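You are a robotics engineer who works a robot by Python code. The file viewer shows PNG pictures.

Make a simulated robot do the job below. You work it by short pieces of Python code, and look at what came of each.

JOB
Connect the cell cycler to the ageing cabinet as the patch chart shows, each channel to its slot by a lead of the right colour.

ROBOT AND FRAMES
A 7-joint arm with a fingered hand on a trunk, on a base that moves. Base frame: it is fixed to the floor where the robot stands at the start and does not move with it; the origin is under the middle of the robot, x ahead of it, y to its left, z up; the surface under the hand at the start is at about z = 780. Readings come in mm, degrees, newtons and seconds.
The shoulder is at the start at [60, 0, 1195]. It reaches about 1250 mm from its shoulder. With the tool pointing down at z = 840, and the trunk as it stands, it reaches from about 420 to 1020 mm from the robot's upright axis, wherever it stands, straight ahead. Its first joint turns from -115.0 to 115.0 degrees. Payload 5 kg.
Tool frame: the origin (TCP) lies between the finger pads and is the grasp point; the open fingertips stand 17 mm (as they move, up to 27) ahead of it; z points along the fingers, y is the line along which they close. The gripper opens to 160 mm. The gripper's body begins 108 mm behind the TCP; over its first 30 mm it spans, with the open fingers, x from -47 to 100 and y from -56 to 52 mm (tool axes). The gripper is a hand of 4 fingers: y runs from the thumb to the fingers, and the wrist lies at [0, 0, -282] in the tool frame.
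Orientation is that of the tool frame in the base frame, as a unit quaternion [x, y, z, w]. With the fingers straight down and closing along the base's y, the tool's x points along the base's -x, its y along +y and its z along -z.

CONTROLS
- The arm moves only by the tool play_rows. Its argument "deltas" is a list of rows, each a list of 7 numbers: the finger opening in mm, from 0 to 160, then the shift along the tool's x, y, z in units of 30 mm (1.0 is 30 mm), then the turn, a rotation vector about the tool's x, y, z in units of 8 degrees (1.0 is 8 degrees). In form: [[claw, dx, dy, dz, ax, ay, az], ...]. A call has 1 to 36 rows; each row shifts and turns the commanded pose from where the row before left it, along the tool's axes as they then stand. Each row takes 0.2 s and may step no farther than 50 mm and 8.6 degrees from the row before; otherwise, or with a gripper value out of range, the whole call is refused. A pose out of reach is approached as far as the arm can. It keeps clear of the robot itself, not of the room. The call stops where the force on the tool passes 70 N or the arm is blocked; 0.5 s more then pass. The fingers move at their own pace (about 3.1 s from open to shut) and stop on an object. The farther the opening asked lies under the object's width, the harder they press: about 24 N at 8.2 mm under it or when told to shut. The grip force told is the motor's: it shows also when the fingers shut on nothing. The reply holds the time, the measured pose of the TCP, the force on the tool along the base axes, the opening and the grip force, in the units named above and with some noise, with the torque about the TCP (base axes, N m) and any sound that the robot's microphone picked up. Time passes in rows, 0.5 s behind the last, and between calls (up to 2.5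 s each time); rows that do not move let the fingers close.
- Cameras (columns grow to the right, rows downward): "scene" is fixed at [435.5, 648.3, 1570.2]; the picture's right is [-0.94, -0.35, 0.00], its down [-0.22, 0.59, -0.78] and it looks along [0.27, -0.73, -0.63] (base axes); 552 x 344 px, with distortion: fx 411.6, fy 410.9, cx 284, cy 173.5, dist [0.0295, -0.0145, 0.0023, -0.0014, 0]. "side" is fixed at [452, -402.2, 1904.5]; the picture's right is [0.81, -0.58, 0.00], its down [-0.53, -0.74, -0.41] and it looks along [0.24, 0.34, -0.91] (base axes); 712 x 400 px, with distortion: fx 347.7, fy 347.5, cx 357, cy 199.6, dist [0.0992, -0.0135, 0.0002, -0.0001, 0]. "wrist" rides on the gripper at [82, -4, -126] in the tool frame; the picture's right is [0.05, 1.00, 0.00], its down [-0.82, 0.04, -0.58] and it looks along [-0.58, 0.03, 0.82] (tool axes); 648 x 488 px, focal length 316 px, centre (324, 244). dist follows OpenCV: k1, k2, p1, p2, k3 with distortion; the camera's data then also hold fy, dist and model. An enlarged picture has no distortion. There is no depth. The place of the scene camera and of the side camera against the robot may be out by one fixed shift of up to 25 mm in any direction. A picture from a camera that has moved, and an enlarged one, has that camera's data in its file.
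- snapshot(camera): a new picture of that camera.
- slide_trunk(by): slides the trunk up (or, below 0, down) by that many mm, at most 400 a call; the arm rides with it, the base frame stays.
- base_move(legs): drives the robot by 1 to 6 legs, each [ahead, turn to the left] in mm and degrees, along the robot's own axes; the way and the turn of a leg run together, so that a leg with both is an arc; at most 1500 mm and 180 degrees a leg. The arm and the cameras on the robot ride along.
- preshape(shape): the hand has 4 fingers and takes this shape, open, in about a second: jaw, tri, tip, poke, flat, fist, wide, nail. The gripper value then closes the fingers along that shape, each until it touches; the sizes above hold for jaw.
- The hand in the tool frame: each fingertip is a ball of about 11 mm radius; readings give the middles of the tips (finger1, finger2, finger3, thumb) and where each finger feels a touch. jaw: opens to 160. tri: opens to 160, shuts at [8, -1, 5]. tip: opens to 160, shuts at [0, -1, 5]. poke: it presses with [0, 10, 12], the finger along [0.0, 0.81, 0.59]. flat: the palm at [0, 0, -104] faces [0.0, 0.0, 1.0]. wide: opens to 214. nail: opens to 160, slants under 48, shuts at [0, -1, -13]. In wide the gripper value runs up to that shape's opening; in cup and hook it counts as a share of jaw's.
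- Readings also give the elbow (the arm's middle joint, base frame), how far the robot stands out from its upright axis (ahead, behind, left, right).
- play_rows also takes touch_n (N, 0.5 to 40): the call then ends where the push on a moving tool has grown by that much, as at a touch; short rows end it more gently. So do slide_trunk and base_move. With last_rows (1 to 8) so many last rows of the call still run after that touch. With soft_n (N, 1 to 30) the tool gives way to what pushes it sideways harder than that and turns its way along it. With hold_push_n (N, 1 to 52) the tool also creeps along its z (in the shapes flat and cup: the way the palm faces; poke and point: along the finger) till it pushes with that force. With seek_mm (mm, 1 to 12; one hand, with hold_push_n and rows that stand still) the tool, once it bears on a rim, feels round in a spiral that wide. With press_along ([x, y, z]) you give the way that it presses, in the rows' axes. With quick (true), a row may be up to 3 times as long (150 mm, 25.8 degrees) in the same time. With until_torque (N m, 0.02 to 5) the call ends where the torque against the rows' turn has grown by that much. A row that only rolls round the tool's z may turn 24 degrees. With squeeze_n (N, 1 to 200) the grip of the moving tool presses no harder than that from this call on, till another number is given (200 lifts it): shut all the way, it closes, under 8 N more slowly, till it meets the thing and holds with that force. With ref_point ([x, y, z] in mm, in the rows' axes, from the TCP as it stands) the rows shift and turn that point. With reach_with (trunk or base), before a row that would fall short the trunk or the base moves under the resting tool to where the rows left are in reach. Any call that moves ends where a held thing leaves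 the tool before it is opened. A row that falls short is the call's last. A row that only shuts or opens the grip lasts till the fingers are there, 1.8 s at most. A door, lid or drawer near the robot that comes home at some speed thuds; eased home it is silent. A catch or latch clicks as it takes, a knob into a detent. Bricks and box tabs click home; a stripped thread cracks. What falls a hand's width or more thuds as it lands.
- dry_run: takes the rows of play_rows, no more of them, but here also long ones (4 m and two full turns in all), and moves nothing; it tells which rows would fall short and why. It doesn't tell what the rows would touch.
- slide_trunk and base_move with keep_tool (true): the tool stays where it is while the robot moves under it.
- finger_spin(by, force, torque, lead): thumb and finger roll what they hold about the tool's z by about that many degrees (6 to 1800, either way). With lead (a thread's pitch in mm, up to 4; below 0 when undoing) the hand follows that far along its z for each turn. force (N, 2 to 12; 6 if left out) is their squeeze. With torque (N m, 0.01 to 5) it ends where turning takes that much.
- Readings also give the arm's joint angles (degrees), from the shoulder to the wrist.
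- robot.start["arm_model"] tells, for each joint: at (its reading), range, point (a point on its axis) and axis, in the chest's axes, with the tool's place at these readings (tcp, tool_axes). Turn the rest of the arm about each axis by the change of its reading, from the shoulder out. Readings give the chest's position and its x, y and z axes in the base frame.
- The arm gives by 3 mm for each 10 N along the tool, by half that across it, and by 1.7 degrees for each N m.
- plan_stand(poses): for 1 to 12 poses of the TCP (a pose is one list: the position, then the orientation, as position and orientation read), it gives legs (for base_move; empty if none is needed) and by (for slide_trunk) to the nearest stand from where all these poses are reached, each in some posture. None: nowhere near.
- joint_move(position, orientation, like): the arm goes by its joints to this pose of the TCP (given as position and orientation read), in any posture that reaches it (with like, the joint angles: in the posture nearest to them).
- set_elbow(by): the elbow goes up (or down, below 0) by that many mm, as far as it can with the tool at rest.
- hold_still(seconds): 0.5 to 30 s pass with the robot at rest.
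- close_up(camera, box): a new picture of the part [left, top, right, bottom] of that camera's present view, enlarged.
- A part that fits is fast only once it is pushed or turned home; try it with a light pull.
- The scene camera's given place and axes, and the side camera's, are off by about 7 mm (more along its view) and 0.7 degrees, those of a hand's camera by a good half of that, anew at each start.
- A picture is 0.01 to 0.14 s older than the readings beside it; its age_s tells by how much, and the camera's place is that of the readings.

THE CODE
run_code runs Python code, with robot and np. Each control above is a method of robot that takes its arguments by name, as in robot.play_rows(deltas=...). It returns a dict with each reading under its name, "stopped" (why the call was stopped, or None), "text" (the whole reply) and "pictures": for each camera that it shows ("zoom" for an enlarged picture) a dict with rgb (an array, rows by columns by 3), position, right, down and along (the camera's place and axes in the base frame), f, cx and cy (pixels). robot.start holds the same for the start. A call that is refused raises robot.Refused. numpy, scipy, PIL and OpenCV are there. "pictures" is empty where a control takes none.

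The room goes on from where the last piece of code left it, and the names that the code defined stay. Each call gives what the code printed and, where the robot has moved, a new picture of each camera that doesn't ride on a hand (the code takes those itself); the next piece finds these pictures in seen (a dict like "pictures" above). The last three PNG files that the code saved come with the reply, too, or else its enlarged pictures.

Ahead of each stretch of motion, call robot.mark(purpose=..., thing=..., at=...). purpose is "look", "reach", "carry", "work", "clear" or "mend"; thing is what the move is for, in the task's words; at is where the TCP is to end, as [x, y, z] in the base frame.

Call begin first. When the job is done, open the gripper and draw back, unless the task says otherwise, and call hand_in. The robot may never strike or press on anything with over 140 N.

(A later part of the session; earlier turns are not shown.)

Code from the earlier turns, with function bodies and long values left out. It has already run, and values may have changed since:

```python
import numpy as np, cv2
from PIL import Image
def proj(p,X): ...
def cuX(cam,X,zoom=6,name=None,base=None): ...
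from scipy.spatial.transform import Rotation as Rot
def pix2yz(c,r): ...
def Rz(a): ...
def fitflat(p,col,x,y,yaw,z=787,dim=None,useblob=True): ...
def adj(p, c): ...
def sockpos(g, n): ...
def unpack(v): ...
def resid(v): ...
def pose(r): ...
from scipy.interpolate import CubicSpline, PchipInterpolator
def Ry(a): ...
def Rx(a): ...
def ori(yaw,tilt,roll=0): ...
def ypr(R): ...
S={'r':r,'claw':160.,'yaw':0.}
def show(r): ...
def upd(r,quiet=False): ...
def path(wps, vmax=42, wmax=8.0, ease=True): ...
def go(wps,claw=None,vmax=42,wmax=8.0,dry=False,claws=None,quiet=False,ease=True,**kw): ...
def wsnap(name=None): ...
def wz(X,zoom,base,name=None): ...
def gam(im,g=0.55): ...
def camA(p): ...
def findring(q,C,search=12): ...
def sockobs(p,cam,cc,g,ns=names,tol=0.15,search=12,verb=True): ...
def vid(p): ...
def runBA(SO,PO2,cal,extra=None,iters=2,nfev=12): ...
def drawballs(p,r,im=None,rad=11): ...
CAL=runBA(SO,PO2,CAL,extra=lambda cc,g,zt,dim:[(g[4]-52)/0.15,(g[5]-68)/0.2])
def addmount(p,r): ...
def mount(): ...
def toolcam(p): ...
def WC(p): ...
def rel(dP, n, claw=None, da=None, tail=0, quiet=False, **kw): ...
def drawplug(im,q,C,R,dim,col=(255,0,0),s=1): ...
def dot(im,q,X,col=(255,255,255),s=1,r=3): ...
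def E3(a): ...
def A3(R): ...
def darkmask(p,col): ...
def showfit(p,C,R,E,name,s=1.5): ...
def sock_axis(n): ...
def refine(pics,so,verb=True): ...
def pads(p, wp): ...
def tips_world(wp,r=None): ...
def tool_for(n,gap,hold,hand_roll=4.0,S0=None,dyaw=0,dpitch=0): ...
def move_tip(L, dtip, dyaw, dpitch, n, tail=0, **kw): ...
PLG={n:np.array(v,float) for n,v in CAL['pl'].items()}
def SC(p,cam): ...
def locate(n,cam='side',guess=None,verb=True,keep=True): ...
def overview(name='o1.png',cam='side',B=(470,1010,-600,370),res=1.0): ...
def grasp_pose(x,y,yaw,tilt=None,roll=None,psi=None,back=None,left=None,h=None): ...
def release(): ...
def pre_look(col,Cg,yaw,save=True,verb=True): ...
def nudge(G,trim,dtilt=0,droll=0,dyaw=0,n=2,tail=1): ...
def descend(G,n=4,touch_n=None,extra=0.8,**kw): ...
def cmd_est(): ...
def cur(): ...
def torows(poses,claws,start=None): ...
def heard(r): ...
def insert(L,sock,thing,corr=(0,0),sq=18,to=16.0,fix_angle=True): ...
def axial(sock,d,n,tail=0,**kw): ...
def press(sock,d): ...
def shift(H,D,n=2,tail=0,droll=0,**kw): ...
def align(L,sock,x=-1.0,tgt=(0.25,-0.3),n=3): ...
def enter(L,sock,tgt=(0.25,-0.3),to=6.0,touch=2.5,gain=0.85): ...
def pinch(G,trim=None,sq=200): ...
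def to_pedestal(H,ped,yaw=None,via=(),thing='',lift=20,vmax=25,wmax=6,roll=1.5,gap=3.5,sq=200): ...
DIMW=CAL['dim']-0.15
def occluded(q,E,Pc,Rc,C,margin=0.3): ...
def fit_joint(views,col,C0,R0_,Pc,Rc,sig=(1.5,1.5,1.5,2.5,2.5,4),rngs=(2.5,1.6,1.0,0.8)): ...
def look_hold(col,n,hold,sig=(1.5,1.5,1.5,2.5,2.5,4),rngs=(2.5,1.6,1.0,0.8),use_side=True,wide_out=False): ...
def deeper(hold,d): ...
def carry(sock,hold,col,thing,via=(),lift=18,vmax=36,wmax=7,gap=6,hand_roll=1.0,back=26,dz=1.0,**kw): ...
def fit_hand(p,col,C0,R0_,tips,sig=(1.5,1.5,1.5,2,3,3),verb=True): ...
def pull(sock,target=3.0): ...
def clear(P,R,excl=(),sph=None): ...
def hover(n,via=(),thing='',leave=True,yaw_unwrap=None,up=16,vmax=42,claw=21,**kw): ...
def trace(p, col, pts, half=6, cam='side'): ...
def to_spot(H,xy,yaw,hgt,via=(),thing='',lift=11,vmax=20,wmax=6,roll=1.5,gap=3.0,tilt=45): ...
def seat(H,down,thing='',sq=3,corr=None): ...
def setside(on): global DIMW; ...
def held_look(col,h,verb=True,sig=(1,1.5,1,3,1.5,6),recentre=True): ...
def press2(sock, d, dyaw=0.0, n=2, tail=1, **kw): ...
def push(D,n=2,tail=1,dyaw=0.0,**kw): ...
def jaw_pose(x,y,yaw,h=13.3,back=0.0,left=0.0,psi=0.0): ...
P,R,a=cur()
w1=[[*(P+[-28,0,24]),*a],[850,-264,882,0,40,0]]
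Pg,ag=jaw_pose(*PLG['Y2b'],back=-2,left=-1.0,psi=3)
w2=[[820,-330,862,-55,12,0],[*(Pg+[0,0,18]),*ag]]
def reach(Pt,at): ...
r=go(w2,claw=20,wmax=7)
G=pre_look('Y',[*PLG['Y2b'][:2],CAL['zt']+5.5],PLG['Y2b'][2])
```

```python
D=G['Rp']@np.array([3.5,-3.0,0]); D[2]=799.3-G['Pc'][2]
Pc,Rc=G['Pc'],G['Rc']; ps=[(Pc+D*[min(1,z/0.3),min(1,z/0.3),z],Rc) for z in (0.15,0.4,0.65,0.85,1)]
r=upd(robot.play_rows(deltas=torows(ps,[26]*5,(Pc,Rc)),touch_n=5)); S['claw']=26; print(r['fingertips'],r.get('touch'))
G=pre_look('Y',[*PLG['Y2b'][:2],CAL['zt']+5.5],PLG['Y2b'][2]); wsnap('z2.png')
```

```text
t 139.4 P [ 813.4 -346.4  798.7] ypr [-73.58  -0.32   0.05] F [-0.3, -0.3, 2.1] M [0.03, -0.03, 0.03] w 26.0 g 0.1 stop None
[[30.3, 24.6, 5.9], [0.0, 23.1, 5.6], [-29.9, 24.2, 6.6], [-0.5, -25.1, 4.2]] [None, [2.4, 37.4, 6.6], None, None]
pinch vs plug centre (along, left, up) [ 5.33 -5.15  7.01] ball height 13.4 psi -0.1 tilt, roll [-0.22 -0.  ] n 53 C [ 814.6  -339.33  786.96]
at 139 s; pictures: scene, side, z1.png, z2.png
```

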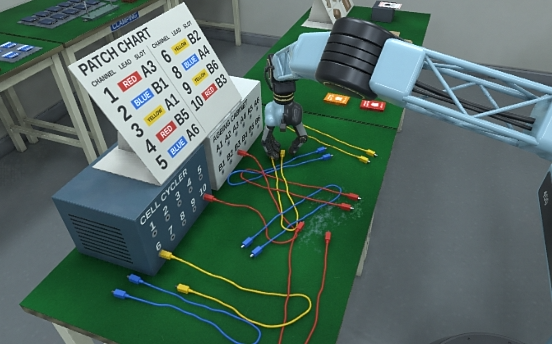

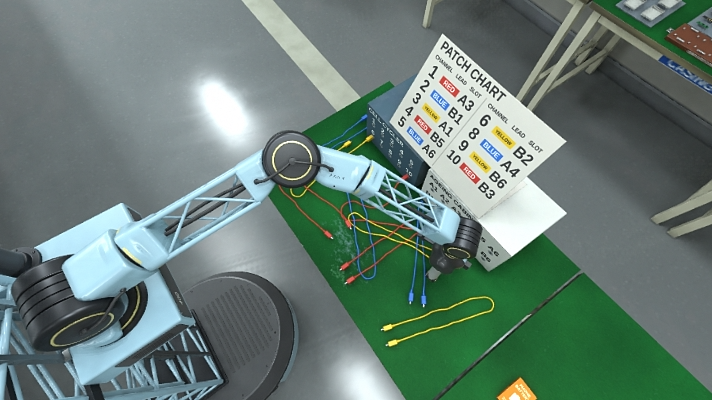

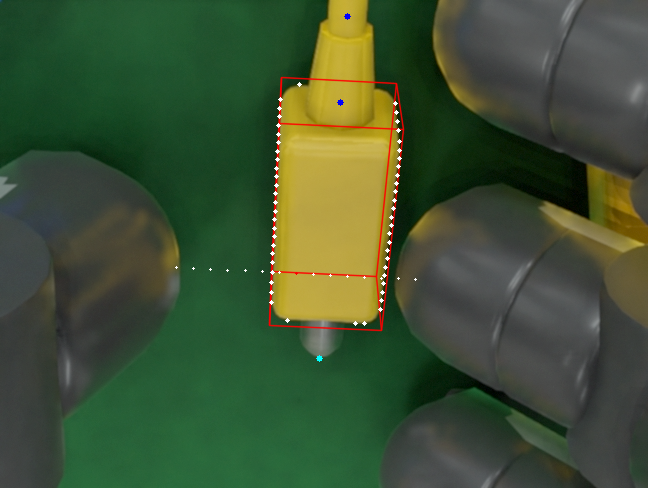

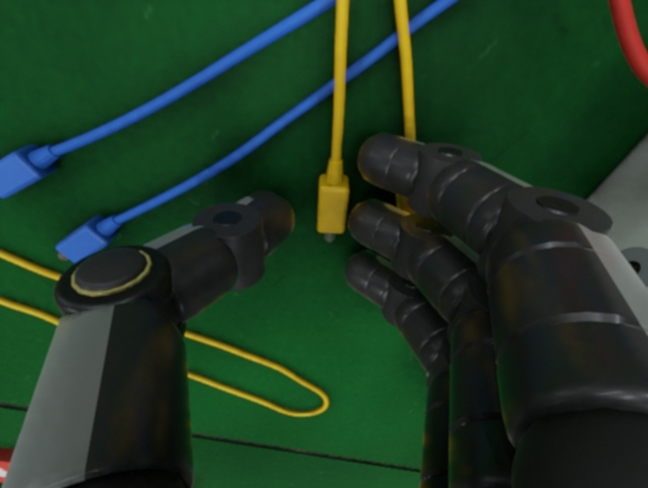

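```python
Pc,Rc=G['Pc'],G['Rc']; D=G['Rp']@np.array([-1.0,4.3,0])+[0,0,-0.2]
rows=torows([(Pc+D,Rc),(Pc+D,Rc)],[16,4],(Pc,Rc))
r=upd(robot.play_rows(deltas=rows,squeeze_n=16)); S['claw']=4; print(r['fingertips'],r.get('touch'))
h=G['hold']; H=held_look('Y',(h[0]-Rc.T@D,h[1])); Image.fromarray(H['im']).save('z1.png')
```

```text
t 141.1 P [ 817.4 -342.5  800. ] ypr [-73.58  -0.32   0.05] F [-0.6, -0.3, 0.4] M [0.03, 0.0, 0.01] w 9.5 g 16.1 stop None
[[29.9, 9.1, 5.1], [0.4, 17.6, 6.6], [-30.2, 5.2, 3.0], [0.1, -13.4, 2.3]] [[25.5, 1.9, 6.5], [-1.0, 10.4, 6.3], None, [0.6, -4.3, 3.7]]
held: pinch vs plug [ 2.37 -3.27  5.54] plug ypr [-69.41   0.92 -12.07] psi -4.3 edge offsets thumb/finger -2.25 0.61 n 21
at 141 s; pictures: scene, side, z1.png
```

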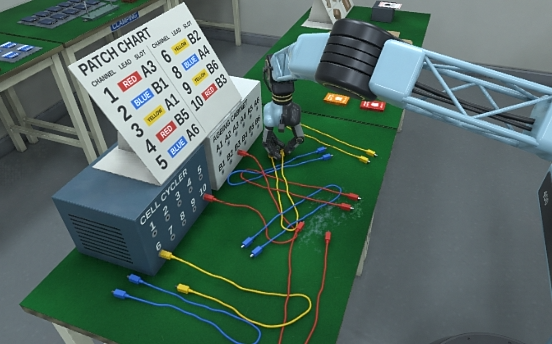

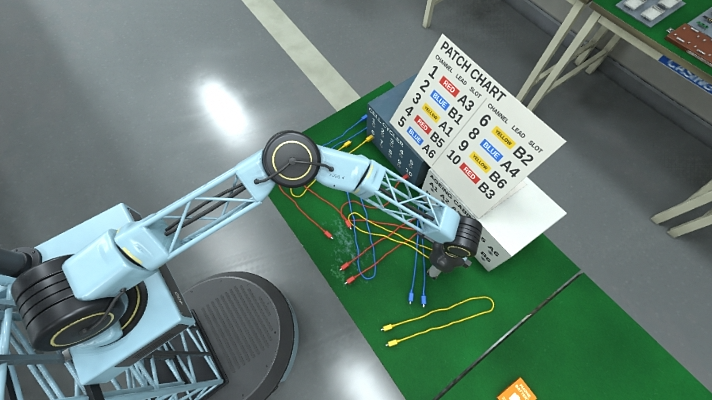

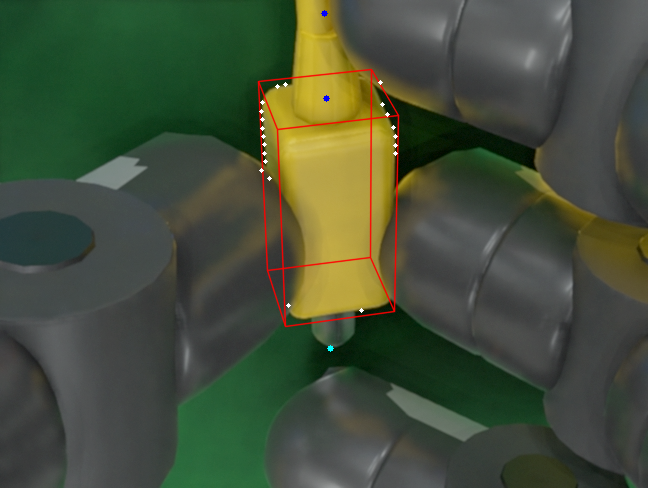

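```python
P,R,a=cur(); Pt=np.array([843,2,801.0])
w=[[*(P+[-2,2,16]),*a],[800,-270,850,-50,0,0],[795,-110,852,-5,0,0],[834,-8,826,10,0,0],[*Pt,10,0,0]]
txt,nr=go(w,dry=True,vmax=36,wmax=7); print(txt[:40],nr)
robot.mark(purpose='carry',thing='yellow lead Y2, plug to the mat before channel 9',at=[float(x) for x in Pt])
r=go(w,vmax=36,wmax=7); print(r['fingertips'],r.get('touch'))
H2=held_look('Y',H['hold'],recentre=False); Image.fromarray(H2['im']).save('z1.png'); wsnap('z2.png')
```

```text
every row is in reach
fingertips at the  17
t 145.0 P [843.9   1.4 799.4] ypr [10.21 -0.03 -0.34] F [0.0, 0.0, 0.9] M [0.01, 0.0, 0.01] w 4.0 g 3.6 stop None
[[29.9, 10.2, 6.0], [-0.2, 16.5, 8.2], [-30.0, 7.8, 4.8], [0.2, -15.3, 4.4]] [[26.1, 0.7, 7.9], [0.0, 9.6, 9.6], None, [1.5, -5.2, 4.5]]
held: pinch vs plug [ 2.8  -2.29  6.53] plug ypr [15.17  1.06 -8.04] psi -5.0 edge offsets thumb/finger -0.74 1.07 n 20
at 146 s; pictures: scene, side, z1.png, z2.png
```

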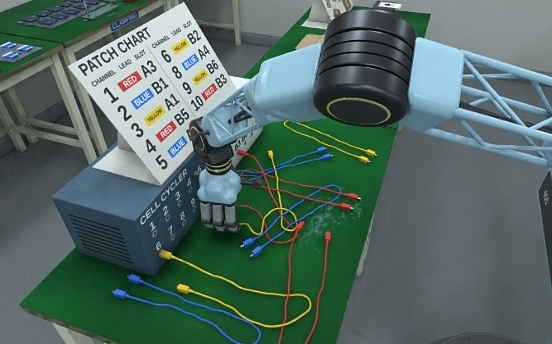

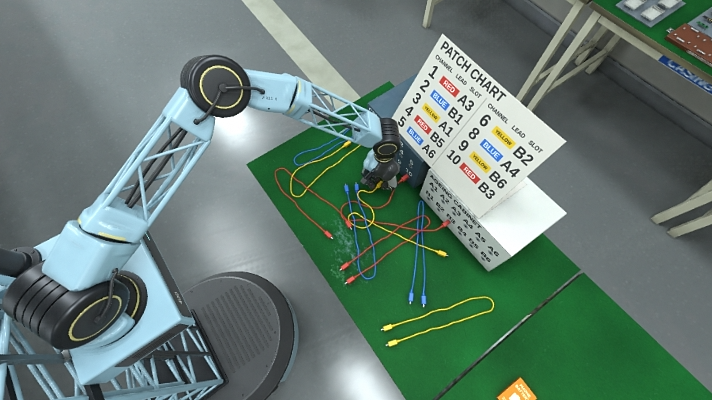

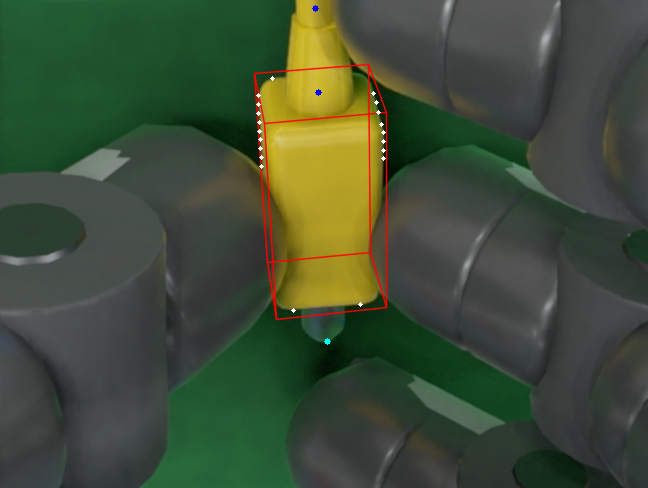

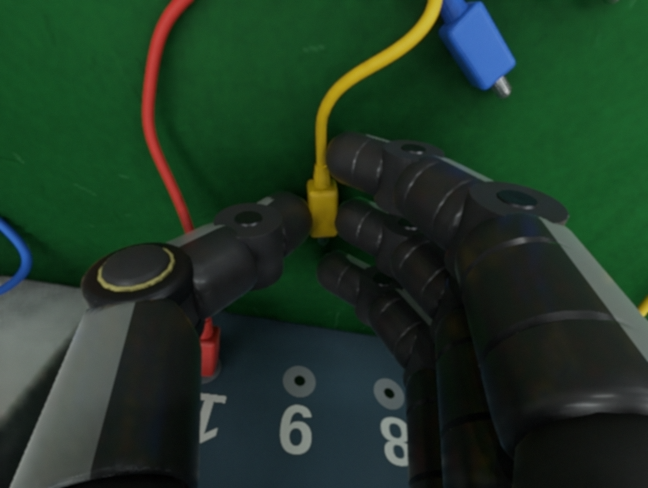

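```python
robot.mark(purpose='clear',thing='yellow plug on the mat',at=[843.0,2.0,830.0])
r=upd(robot.play_rows(deltas=[[24,0,0,0,0,0,0]])); S['claw']=24
PLG['Y2b']=np.array([841,2,15.])
G=pre_look('Y',[841,2,CAL['zt']+5.5],15); PLG['Y2b']=np.array([*G['C'][:2],A3(G['Rp'])[0]]); print(PLG['Y2b'])
im1=overview('o1.png','side')
locate('Y2a'); locate('R1a',guess=(657,-58,-93));
```

```text
t 147.4 P [843.4   1.5 799.1] ypr [10.1   0.08 -0.35] F [-0.2, 1.2, -0.5] M [-0.01, -0.01, -0.01] w 23.5 g 0.0 stop None
pinch vs plug centre (along, left, up) [-0.7  -1.43  7.18] ball height 13.5 psi -4.0 tilt, roll [ 0.22 -0.34] n 4 C [842.29   2.4  787.61]
[842.29   2.4   14.13]
Y2a side [ 850.28 -323.95  -58.92] moved [1.32 0.71 2.46] n 58 res 0.26
R1a side [657.64 -59.01 -96.88] moved [ 33.23 -20.84 -12.09] n 54 res 0.18
at 147 s; pictures: scene, side, z1.png, o1.png
```

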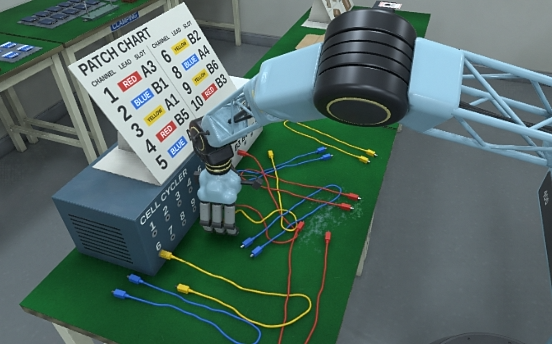

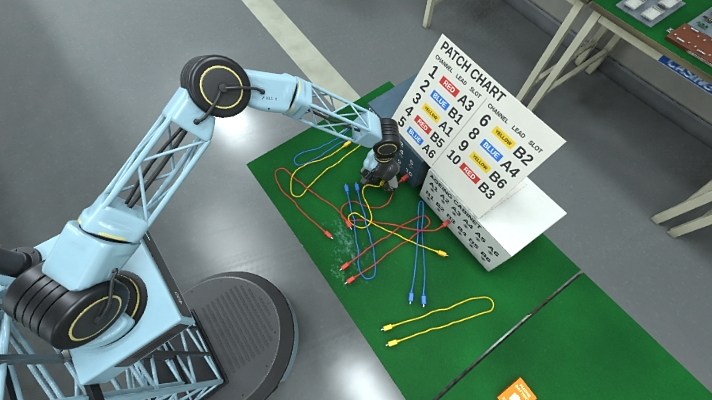

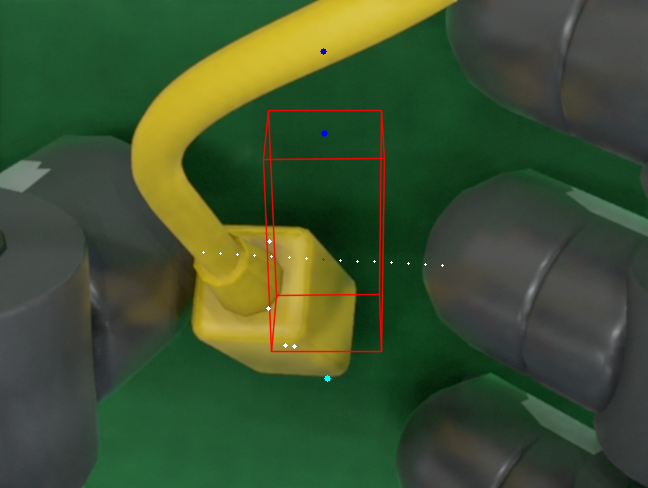

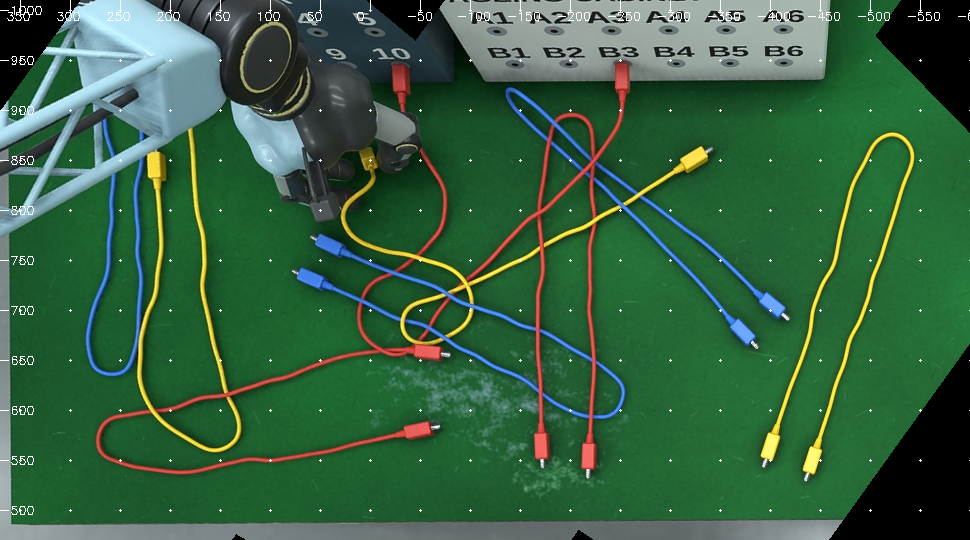

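```python
wp=wsnap(); a1=wz([830,0,795],1.8,wp)
bs=SC(robot.start['pictures']['scene'],'scene'); bd=SC(robot.start['pictures']['side'],'side')
p1=cuX('scene',[810,0,790],6,base=bs); p2=cuX('side',[800,-10,790],6,base=bd)
Image.fromarray(gam(a1['rgb'],.8)).save('z1.png'); Image.fromarray(cv2.resize(p1['rgb'],None,fx=1.6,fy=1.6,interpolation=cv2.INTER_CUBIC)).save('z2.png'); Image.fromarray(cv2.resize(p2['rgb'],None,fx=1.4,fy=1.4,interpolation=cv2.INTER_CUBIC)).save('z3.png')
print(S['r'].get('touch'))
```

```text
None
at 147 s; pictures: z1.png, z2.png, z3.png
```

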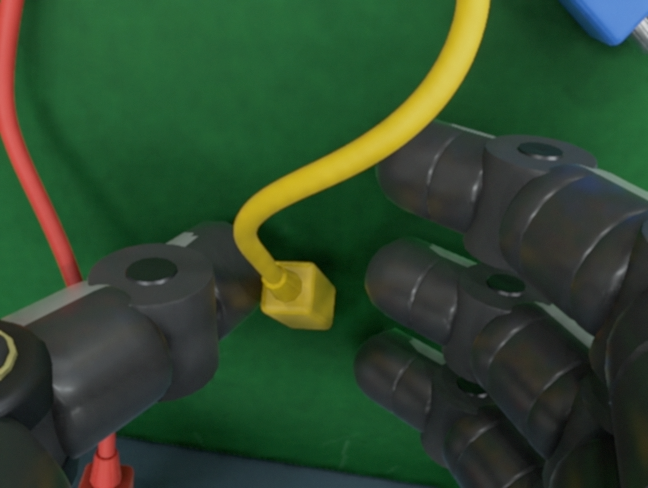

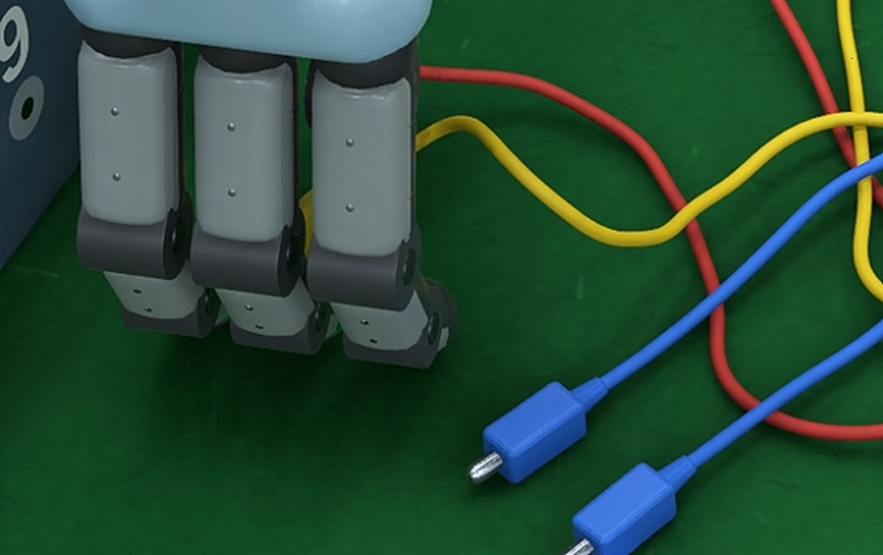

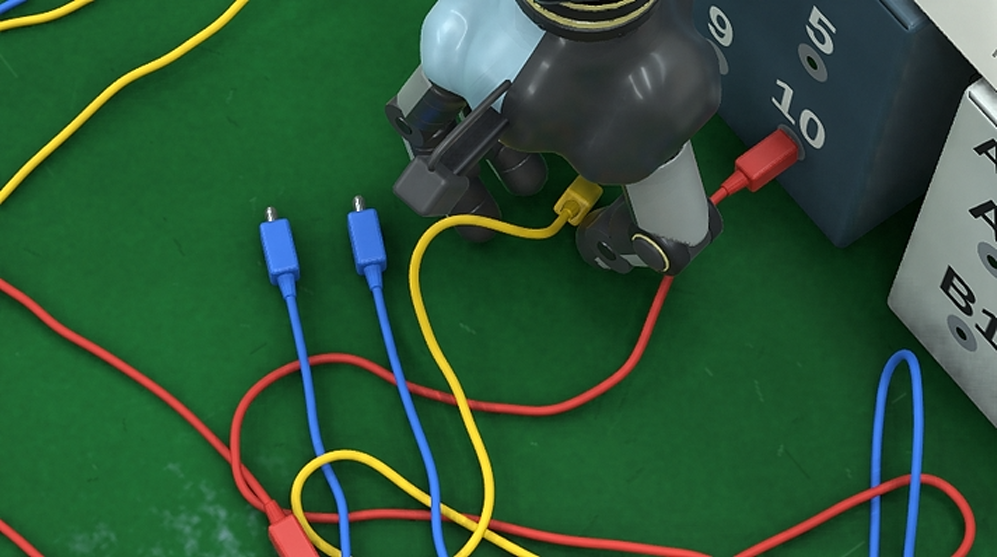

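```python
def ray(q,uv):
    # ray through a pixel of an undistorted picture
    d=np.array(q['along'],float)+np.array(q['right'],float)*(uv[0]-q['cx'])/q['f']+np.array(q['down'],float)*(uv[1]-q['cy'])/q.get('fy',q['f'])
    return np.array(q['position'],float),d/np.linalg.norm(d)
def tri2(obs):
    A=np.zeros((3,3)); b=np.zeros(3)
    for q,uv in obs:
        o,d=ray(q,uv); M=np.eye(3)-np.outer(d,d); A+=M; b+=M@o
    X=np.linalg.solve(A,b); return X,[round(float(np.linalg.norm(np.cross(X-ray(q,uv)[0],ray(q,uv)[1]))),2) for q,uv in obs]
qa=WC(a1); qs=SC(p2,'side')
print('tail',tri2([(qa,(287,285)),(qs,(573/1.4,210/1.4))]))
print('relief end',tri2([(qa,(272,273)),(qs,(563/1.4,219/1.4))]))
print('nose',tri2([(qa,(311,305)),(qs,(590/1.4,187/1.4))]))
print('pinch',G['Pc']+G['Rc']@[0,-1,5])
```

```text
tail (array([841.59,  -6.47, 801.75]), [0.33, 0.33])
relief end (array([831.9 , -11.24, 812.87]), [0.68, 0.68])
nose (array([860.41,   4.16, 782.16]), [1.11, 1.11])
pinch [841.92   1.04 794.79]
at 147 s; pictures: none, as the robot has not moved
```

```python
P,R,a=cur(); robot.mark(purpose='mend',thing='yellow plug reared up by its cord',at=[872.0,40.0,808.0])
ps=[(P+[3,0,0.8],ori(a[0]+7,0,0)),(P+[6,-1.5,1.5],ori(a[0]+14,0,0)),(P+[6,-1.5,1.5],ori(a[0]+14,0,0))]
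r=upd(robot.play_rows(deltas=torows(ps,[24,20,2],(P,R)),squeeze_n=10)); S['claw']=2; print(r['fingertips'],r.get('touch'))
wp=wsnap(); a1=wz([848,0,795],3,wp); p2=cuX('side',[840,0,790],6,base=bd)
Image.fromarray(gam(a1['rgb'],.8)).save('z1.png'); Image.fromarray(cv2.resize(p2['rgb'],None,fx=1.4,fy=1.4,interpolation=cv2.INTER_CUBIC)).save('z2.png')
```

```text
t 149.3 P [848.6   0.1 801.9] ypr [24.13  0.11 -0.02] F [-1.1, 0.6, -0.4] M [0.02, -0.01, 0.0] w 5.6 g 9.6 stop None
[[30.1, 8.9, 5.5], [0.2, 18.3, 5.9], [-31.2, 9.4, 6.5], [-0.6, -15.5, 3.6]] [None, [-0.4, 8.1, 7.1], None, [0.0, -5.8, 3.7]]
at 150 s; pictures: scene, side, z1.png, z2.png
```

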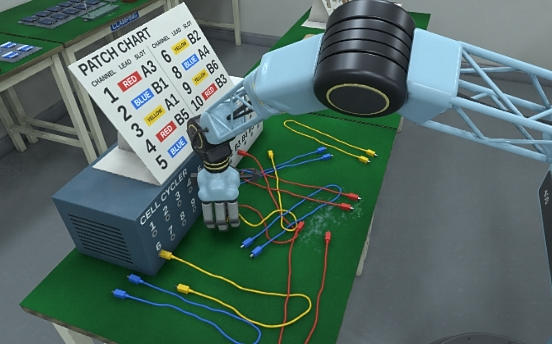

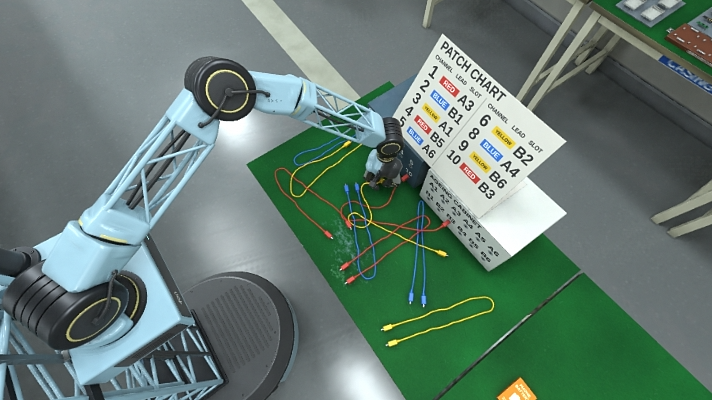

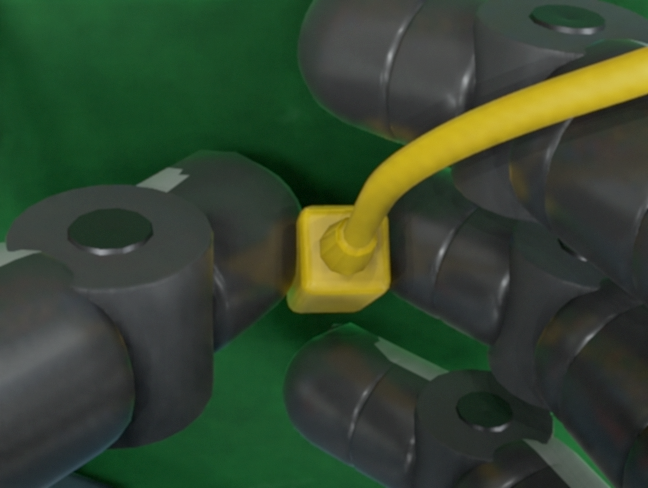

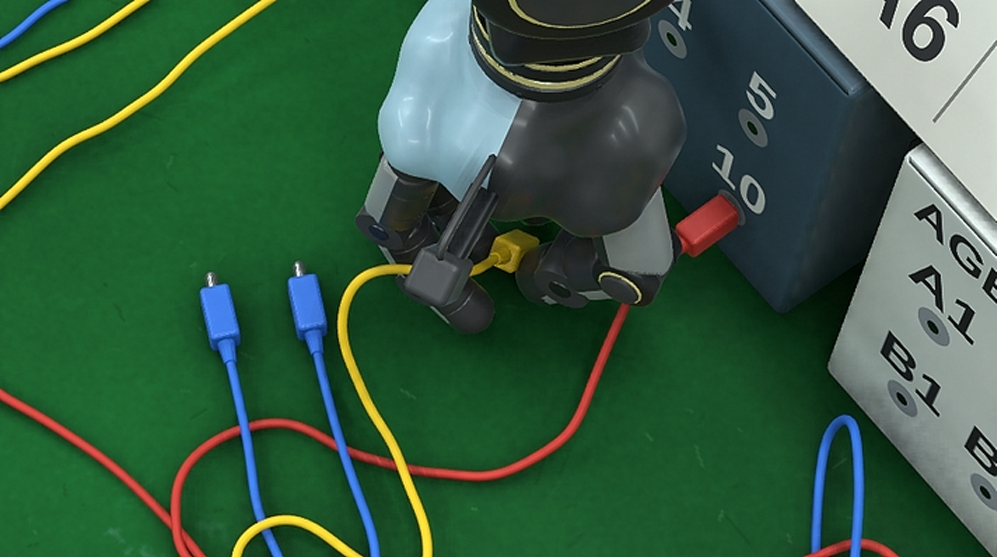

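```python
P,R,a=cur(); Rt=ori(48,22,0); Pt=np.array([857,97,781+26.5])-Rt@[0,0,5.5]
w=[[*(P+[1,12,9]),a[0]+5,4,0],[*(Pt+[0,-22,8]),44,18,0],[*Pt,48,22,0]]
txt,nr=go(w,dry=True,vmax=24,wmax=7); print(txt[:30],nr)
r=go(w,vmax=24,wmax=7); print(r['fingertips'],r.get('touch'))
wp=wsnap('z1.png'); p2=cuX('side',[810,50,790],6,base=bd); Image.fromarray(cv2.resize(p2['rgb'],None,fx=1.4,fy=1.4,interpolation=cv2.INTER_CUBIC)).save('z2.png')
```

```text
every row is in reach
fingerti 7
t 151.6 P [857.2  94.9 812.2] ypr [47.72 21.73  0.1 ] F [0.7, -0.8, -0.5] M [-0.01, -0.01, 0.02] w 4.4 g 10.3 stop None
[[29.9, 5.6, 3.8], [-0.1, 18.6, 7.5], [-30.2, 7.7, 3.7], [0.1, -13.3, 3.1]] [None, [-1.1, 9.2, 5.7], None, [0.6, -2.7, 4.3]]
at 152 s; pictures: scene, side, z1.png, z2.png
```

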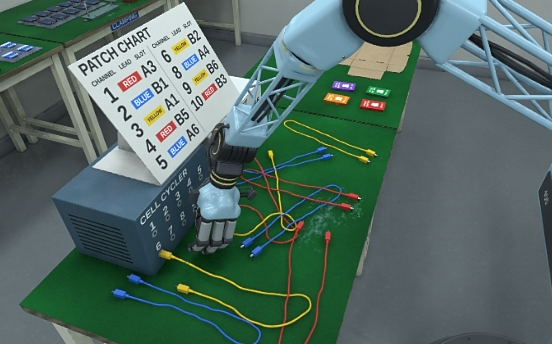

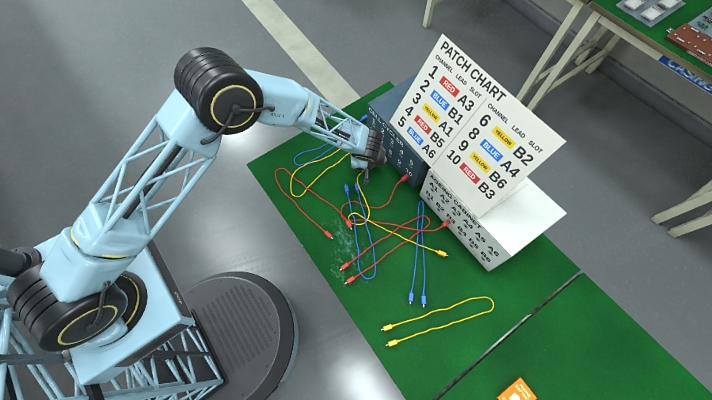

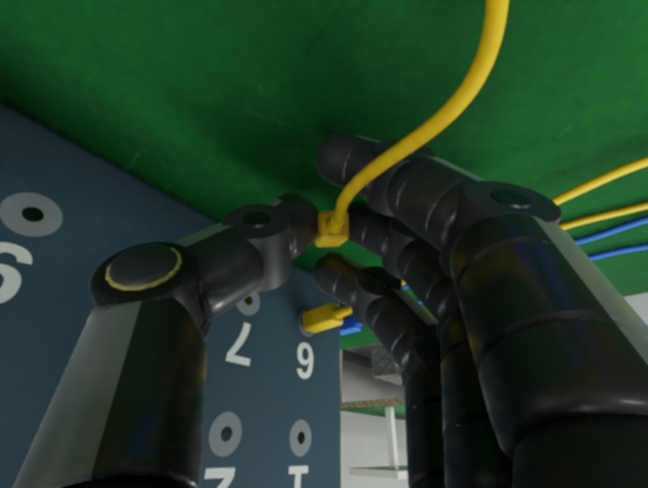

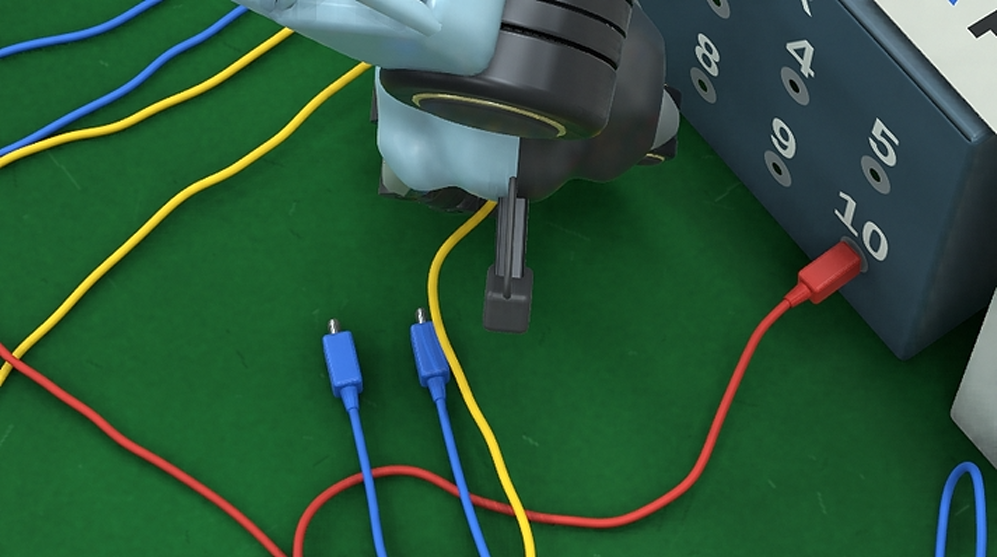

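```python
P,R,a=cur(); lf=Rz(a[0])[:,1]
robot.mark(purpose='clear',thing='yellow plug on the mat',at=[835.0,95.0,865.0])
ps=[(P+[0,0,1],R),(P+4*lf+[0,0,4],R),(P+10*lf+[0,0,9],ori(a[0],18,0)),(P+12*lf+[-2,0,22],ori(a[0]-2,13,0)),(P+12*lf+[-8,-4,42],ori(a[0]-6,8,0)),(P+10*lf+[-16,-12,56],ori(a[0]-12,4,0))]
r=upd(robot.play_rows(deltas=torows(ps,[26,40,52,58,58,50],(P,R)))); S['claw']=50; print(r['fingertips'],r.get('touch'))
wp=wsnap('z1.png'); p2=cuX('side',[810,50,790],6,base=bd); Image.fromarray(cv2.resize(p2['rgb'],None,fx=1.4,fy=1.4,interpolation=cv2.INTER_CUBIC)).save('z2.png')
p1=cuX('scene',[830,70,790],6,base=bs); Image.fromarray(cv2.resize(p1['rgb'],None,fx=1.6,fy=1.6,interpolation=cv2.INTER_CUBIC)).save('z3.png')
```

```text
t 154.6 P [832.   88.  868.2] ypr [35.68  4.13  0.12] F [0.0, -0.4, -0.7] M [-0.02, -0.02, -0.05] w 51.1 g 0.0 stop None
[[30.4, 36.3, 5.9], [0.3, 35.4, 6.4], [-30.1, 36.0, 6.5], [-0.2, -37.3, 4.5]] None
at 155 s; pictures: scene, side, z1.png, z2.png, z3.png
```

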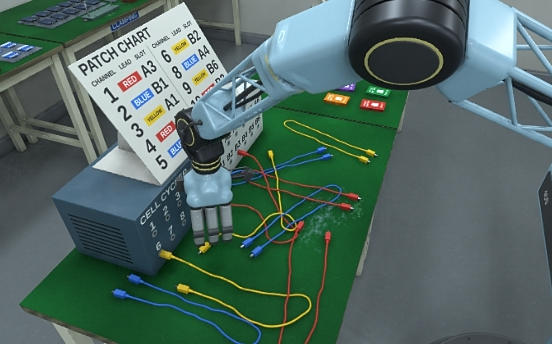

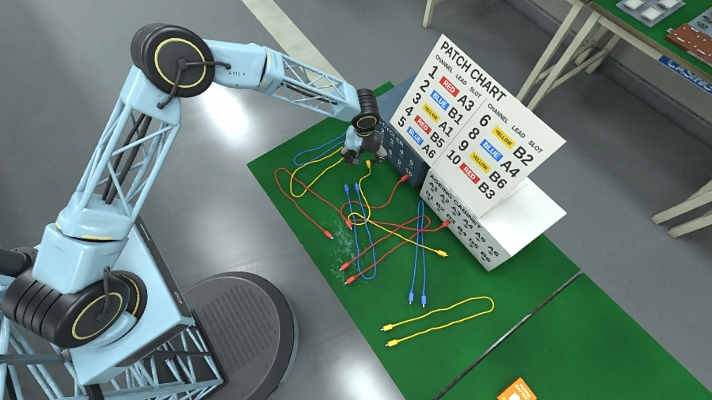

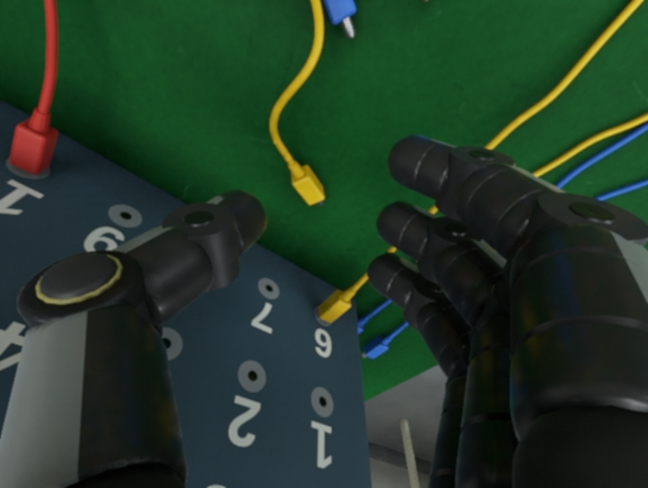

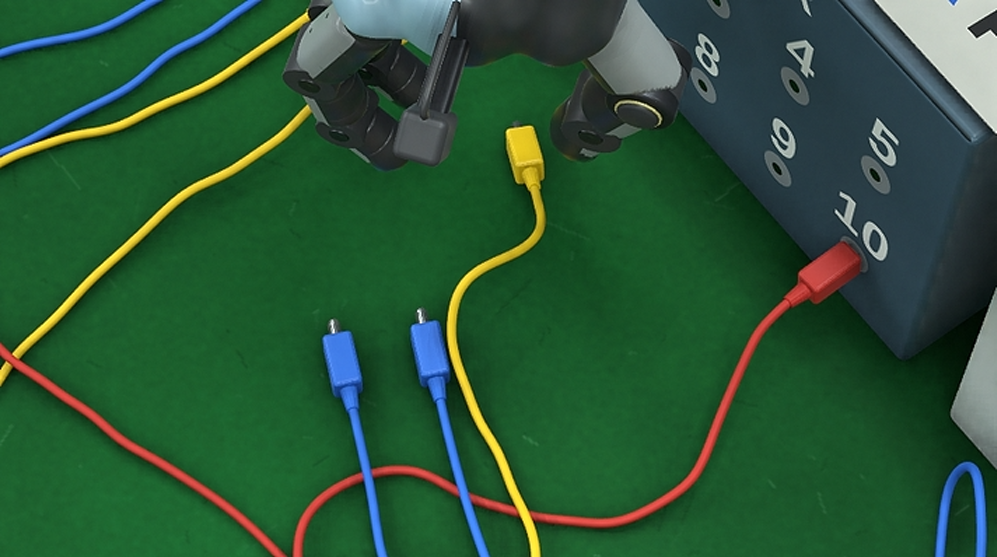

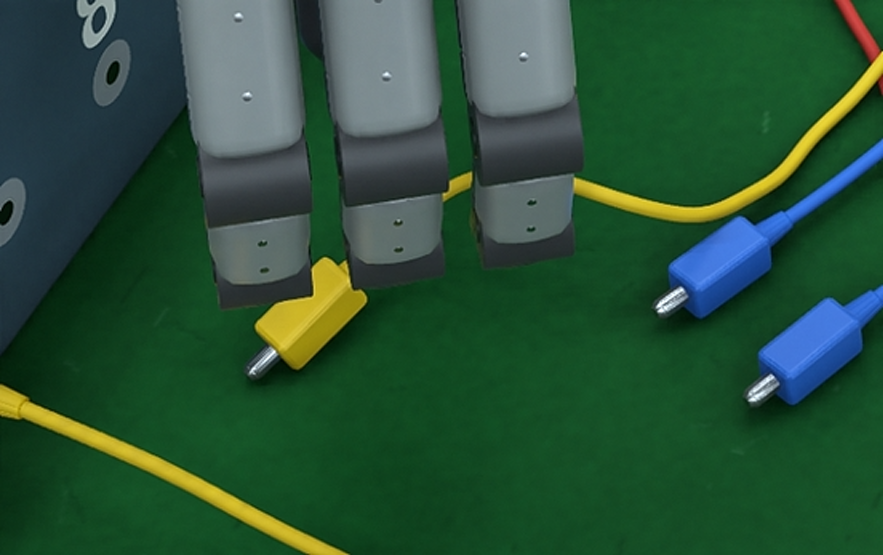

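```python
def fit3d(col,C0,R0_,sig=(3,3,3,8,10,15),rngs=(3.5,2.5,1.6,1.0,0.8),use_scene=False,save=True,occ=True):
    wp=wsnap(); Pc,Rc=toolcam(wp); a=wz(np.array(C0,float),4,wp); b=cuX('side',C0,6,base=bd)
    qa=WC(a); qa['cam']='wrist'; qs=SC(b,'side'); views=[(qa,DIMW,0.2),(qs,CAL['dim'],0.45)]
    C,Rp,Es,v,sd=fit_joint(views,col,np.array(C0,float),R0_,Pc if occ else Pc+[0,0,500],Rc,sig,rngs)
    print('C',C,'ypr',A3(Rp),'edges',[len(E) for E in Es],'fit',v,'pin tip',C+Rp[:,0]*23.15)
    im1=showfit(a,C,Rp,Es[0],None,s=1.0)
    im=cv2.resize(b['rgb'],None,fx=4,fy=4,interpolation=cv2.INTER_CUBIC); drawplug(im,qs,C,Rp,CAL['dim'],col=(255,60,60),s=4)
    for e in Es[1]: cv2.circle(im,tuple(np.round(e*4+1.5).astype(int).tolist()),2,(255,255,255),-1)
    u,v_=(proj(qs,C)*4).astype(int); u=min(max(u,244),im.shape[1]-244); v_=min(max(v_,244),im.shape[0]-244)
    if save: Image.fromarray(np.hstack([im1,im[v_-244:v_+244,u-244:u+244]])).save('z1.png')
    return dict(C=C,Rp=Rp,Pc=Pc,Rc=Rc,col=col,hold=(Rc.T@(C-Pc),Rc.T@Rp),im=im1)
qa=WC(wp); qs=SC(p2,'side')
T=tri2([(qa,(301,172)),(qs,(530/1.4,176/1.4))]); N=tri2([(qa,(313,197)),(qs,(520/1.4,135/1.4))]); print(T,N)
d=N[0]-T[0]; yw=np.degrees(np.arctan2(d[1],d[0])); pt=np.degrees(np.arctan2(-d[2],np.hypot(d[0],d[1]))); print(yw,pt)
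F3=fit3d('Y',(T[0]+N[0])/2,E3([yw,pt,0]))
```

```text
(array([849.71,  81.27, 793.84]), [0.29, 0.29]) (array([854.48,  95.53, 804.48]), [0.58, 0.58])
71.50914409757118 -35.30417480883892
C [852.57  89.89 799.25] ypr [ 74.1  -26.19  -5.58] edges [38, 34] fit [ 1.32  0.03 -0.83  2.36  9.08 -4.06] pin tip [858.26 109.87 809.47]
at 155 s; pictures: z1.png
```

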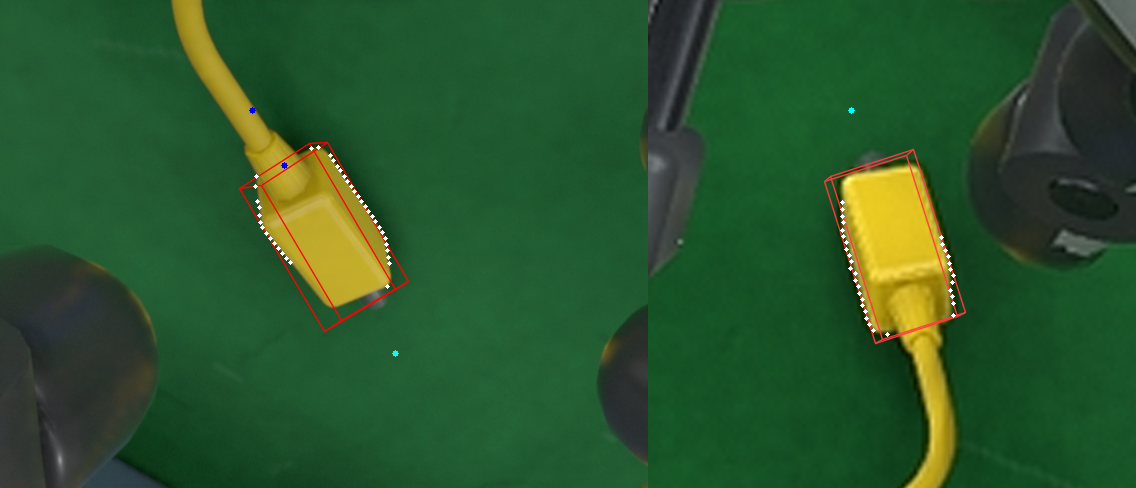

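```python
def fit3d(col,C0,R0_,sig=(3,3,3,8,10,15),rngs=(3.5,2.5,1.6,1.0,0.8),cams=('wrist','side','scene'),save=True,occ=True,pics=None):
    wp=wsnap(); Pc,Rc=toolcam(wp); C0=np.array(C0,float); views=[]; P_=[]
    for cam in cams:
        if cam=='wrist': p=wz(C0,4,wp); q=WC(p); q['cam']='wrist'; views.append((q,DIMW,0.2))
        else: p=cuX(cam,C0,6,base=bd if cam=='side' else bs); q=SC(p,cam); views.append((q,CAL['dim'],0.45))
        P_.append(p)
    C,Rp,Es,v,sd=fit_joint(views,col,C0,R0_,Pc if occ else Pc+[0,0,900],Rc,sig,rngs)
    print('C',C,'ypr',A3(Rp),'edges',[len(E) for E in Es],'fit',v,'pin tip',C+Rp[:,0]*23.15)
    ims=[]
    for cam,p,(q,_,_),E in zip(cams,P_,views,Es):
        s=1 if cam=='wrist' else 4
        im=cv2.resize(gam(p['rgb'],.8),None,fx=s,fy=s,interpolation=cv2.INTER_CUBIC); drawplug(im,q,C,Rp,CAL['dim'],col=(255,60,60),s=s)
        for e in E: cv2.circle(im,tuple(np.round(e*s+(s-1)/2).astype(int).tolist()),2,(255,255,255),-1)
        u,v_=(proj(q,C)*s).astype(int); u=min(max(u,200),im.shape[1]-200); v_=min(max(v_,200),im.shape[0]-200); ims.append(im[v_-200:v_+200,u-200:u+200])
    if save: Image.fromarray(np.hstack(ims)).save('z1.png')
    return dict(C=C,Rp=Rp,Pc=Pc,Rc=Rc,col=col,hold=(Rc.T@(C-Pc),Rc.T@Rp),im=ims[0])
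qc=SC(p1,'scene')
Tp=tri2([(qc,(252/1.6,373/1.6)),(qs,(517/1.4,123/1.4))]); print('pin tip',Tp)
Tl=tri2([(qc,(345/1.6,275/1.6)),(qs,(530/1.4,176/1.4)),(qa,(301,172))]); print('tail',Tl)
d=Tp[0]-Tl[0]; yw=np.degrees(np.arctan2(d[1],d[0])); pt=np.degrees(np.arctan2(-d[2],np.hypot(d[0],d[1]))); print(yw,pt,np.linalg.norm(d))
F3=fit3d('Y',Tl[0]+d/np.linalg.norm(d)*13,E3([yw,pt,15]),occ=False)
```

```text
pin tip (array([864.28, 110.97, 784.2 ]), [0.7, 0.7])
tail (array([850.18,  81.26, 794.33]), [1.24, 0.34, 0.9])
64.6118708585106 17.113368628441467 34.41184272327456
C [856.04  91.92 790.35] ypr [63.85 20.13 -1.44] edges [52, 48, 50] fit [ -0.22  -0.76  -0.03  -1.48   2.73 -16.23] pin tip [865.62 111.43 782.38]
at 155 s; pictures: z1.png
```

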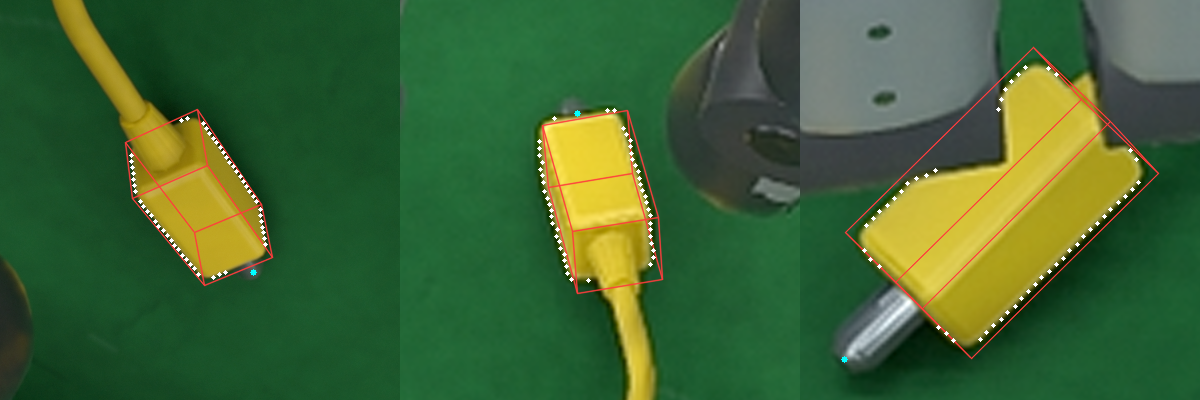

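```python
def pose_on(C,Rp,psi=5,tilt=32,roll=0.0,back=6.0,left=0.0,z=None):
    yw=A3(Rp)[0]; c=C-Rp[:,0]*back+Rz(yw)@[0,left,0]
    if z is not None:   # slide along the plug's own up axis to the ball height wanted
        c=c+Rp[:,2]*(z-c[2])/Rp[2,2]
    R=ori(yw+psi,tilt,roll); return c-R@np.array([0,-1.2,5.]),np.array([yw+psi,tilt,roll])
PLG['Y2b']=np.array([*F3['C'][:2],A3(F3['Rp'])[0]])
for psi in (0,4,8):
    for tl in (25,32,38):
        Pq,aq=pose_on(F3['C'],F3['Rp'],psi,tl,z=795.8,left=1.5); print(psi,tl,Pq,clear(Pq,ori(*aq),['Y2b']))
```

```text
0 25 [850.67  87.31 800.33] [(7.3, 'cycler', 2), (22.4, 'Bl2b', 10), (43.4, 'Bl2a', 12)]
0 32 [850.43  86.83 800.04] [(10.3, 'cycler', 2), (16.7, 'Bl2b', 10), (35.7, 'Bl2a', 12)]
0 38 [850.24  86.45 799.74] [(12.3, 'Bl2b', 10), (12.7, 'cycler', 2), (29.3, 'Bl2a', 12)]
4 25 [850.77  87.18 800.33] [(3.7, 'cycler', 2), (17.0, 'Bl2b', 10), (38.6, 'Bl2a', 10)]
4 32 [850.57  86.68 800.04] [(6.2, 'cycler', 2), (11.0, 'Bl2b', 10), (33.2, 'Bl2a', 12)]
4 38 [850.4   86.28 799.74] [(6.0, 'Bl2b', 10), (8.3, 'cycler', 2), (26.8, 'Bl2a', 12)]
8 25 [850.88  87.05 800.33] [(0.3, 'cycler', 2), (13.3, 'Bl2b', 10), (33.3, 'Bl2a', 10)]
8 32 [850.71  86.54 800.04] [(2.5, 'cycler', 2), (7.1, 'Bl2b', 10), (29.5, 'Bl2a', 10)]
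8 38 [850.58  86.13 799.74] [(1.8, 'Bl2b', 10), (4.1, 'cycler', 2), (25.0, 'Bl2a', 12)]
at 155 s; pictures: none, as the robot has not moved
```

```python
Pg,ag=pose_on(F3['C'],F3['Rp'],3,32,z=795.8,left=0.8)
robot.mark(purpose='reach',thing='yellow lead Y2, plug for channel 9',at=[float(x) for x in Pg])
r=upd(robot.preshape(shape='tip')); S['claw']=160
P,R,a=cur(); f=Rz(ag[0])[:,0]; Ph=Pg+[0,0,18]-3*f
K=np.array([[*P,*a],[830,80,858,46,18,0],[838,78,836,60,29,0],[*Ph,*ag]]); sp=PchipInterpolator([0,0.45,0.75,1],K)
us=np.linspace(0,1,16)[1:]; us=us+0.08*np.sin(np.pi*us)*0; Q=sp(us); ps=[(q[:3],ori(*q[3:])) for q in Q]
rows=torows(ps,[22]*len(ps),(P,R)); print(robot.dry_run(deltas=rows)['text'][:30])
r=upd(robot.play_rows(deltas=rows)); S['claw']=22; print(r['fingertips'])
F4=fit3d('Y',F3['C'],F3['Rp'],sig=(2,2,2,3,3,5),rngs=(2.5,1.6,1.0,0.8),cams=('wrist',))
pin=F4['Pc']+F4['Rc']@[0,-1.2,5]; print('pinch vs plug',F4['Rp'].T@(pin-F4['C']))
```

```text
t 155.4 P [832.   88.  868.1] ypr [35.79  4.02  0.15] F [-0.3, -0.5, 0.0] M [0.0, 0.02, -0.01] w 160.0 g 0.1 stop None
every row is in reach
fingerti
t 158.9 P [851.9  85.6 817.5] ypr [66.77 32.3  -0.15] F [-0.9, -0.1, -0.5] M [-0.01, 0.02, 0.0] w 23.0 g 0.1 stop None
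[[30.0, 124.7, -15.0], [-0.2, 20.2, 6.3], [-29.9, 121.2, -12.4], [0.0, -23.8, 3.9]]
C [855.52  92.17 790.33] ypr [64.54 18.25  0.25] edges [40] fit [ 0.    0.58 -0.01  0.62 -1.89  1.44] pin tip [864.97 112.02 783.08]
pinch vs plug [-12.65   0.7   19.63]
at 159 s; pictures: scene, side, z1.png
```

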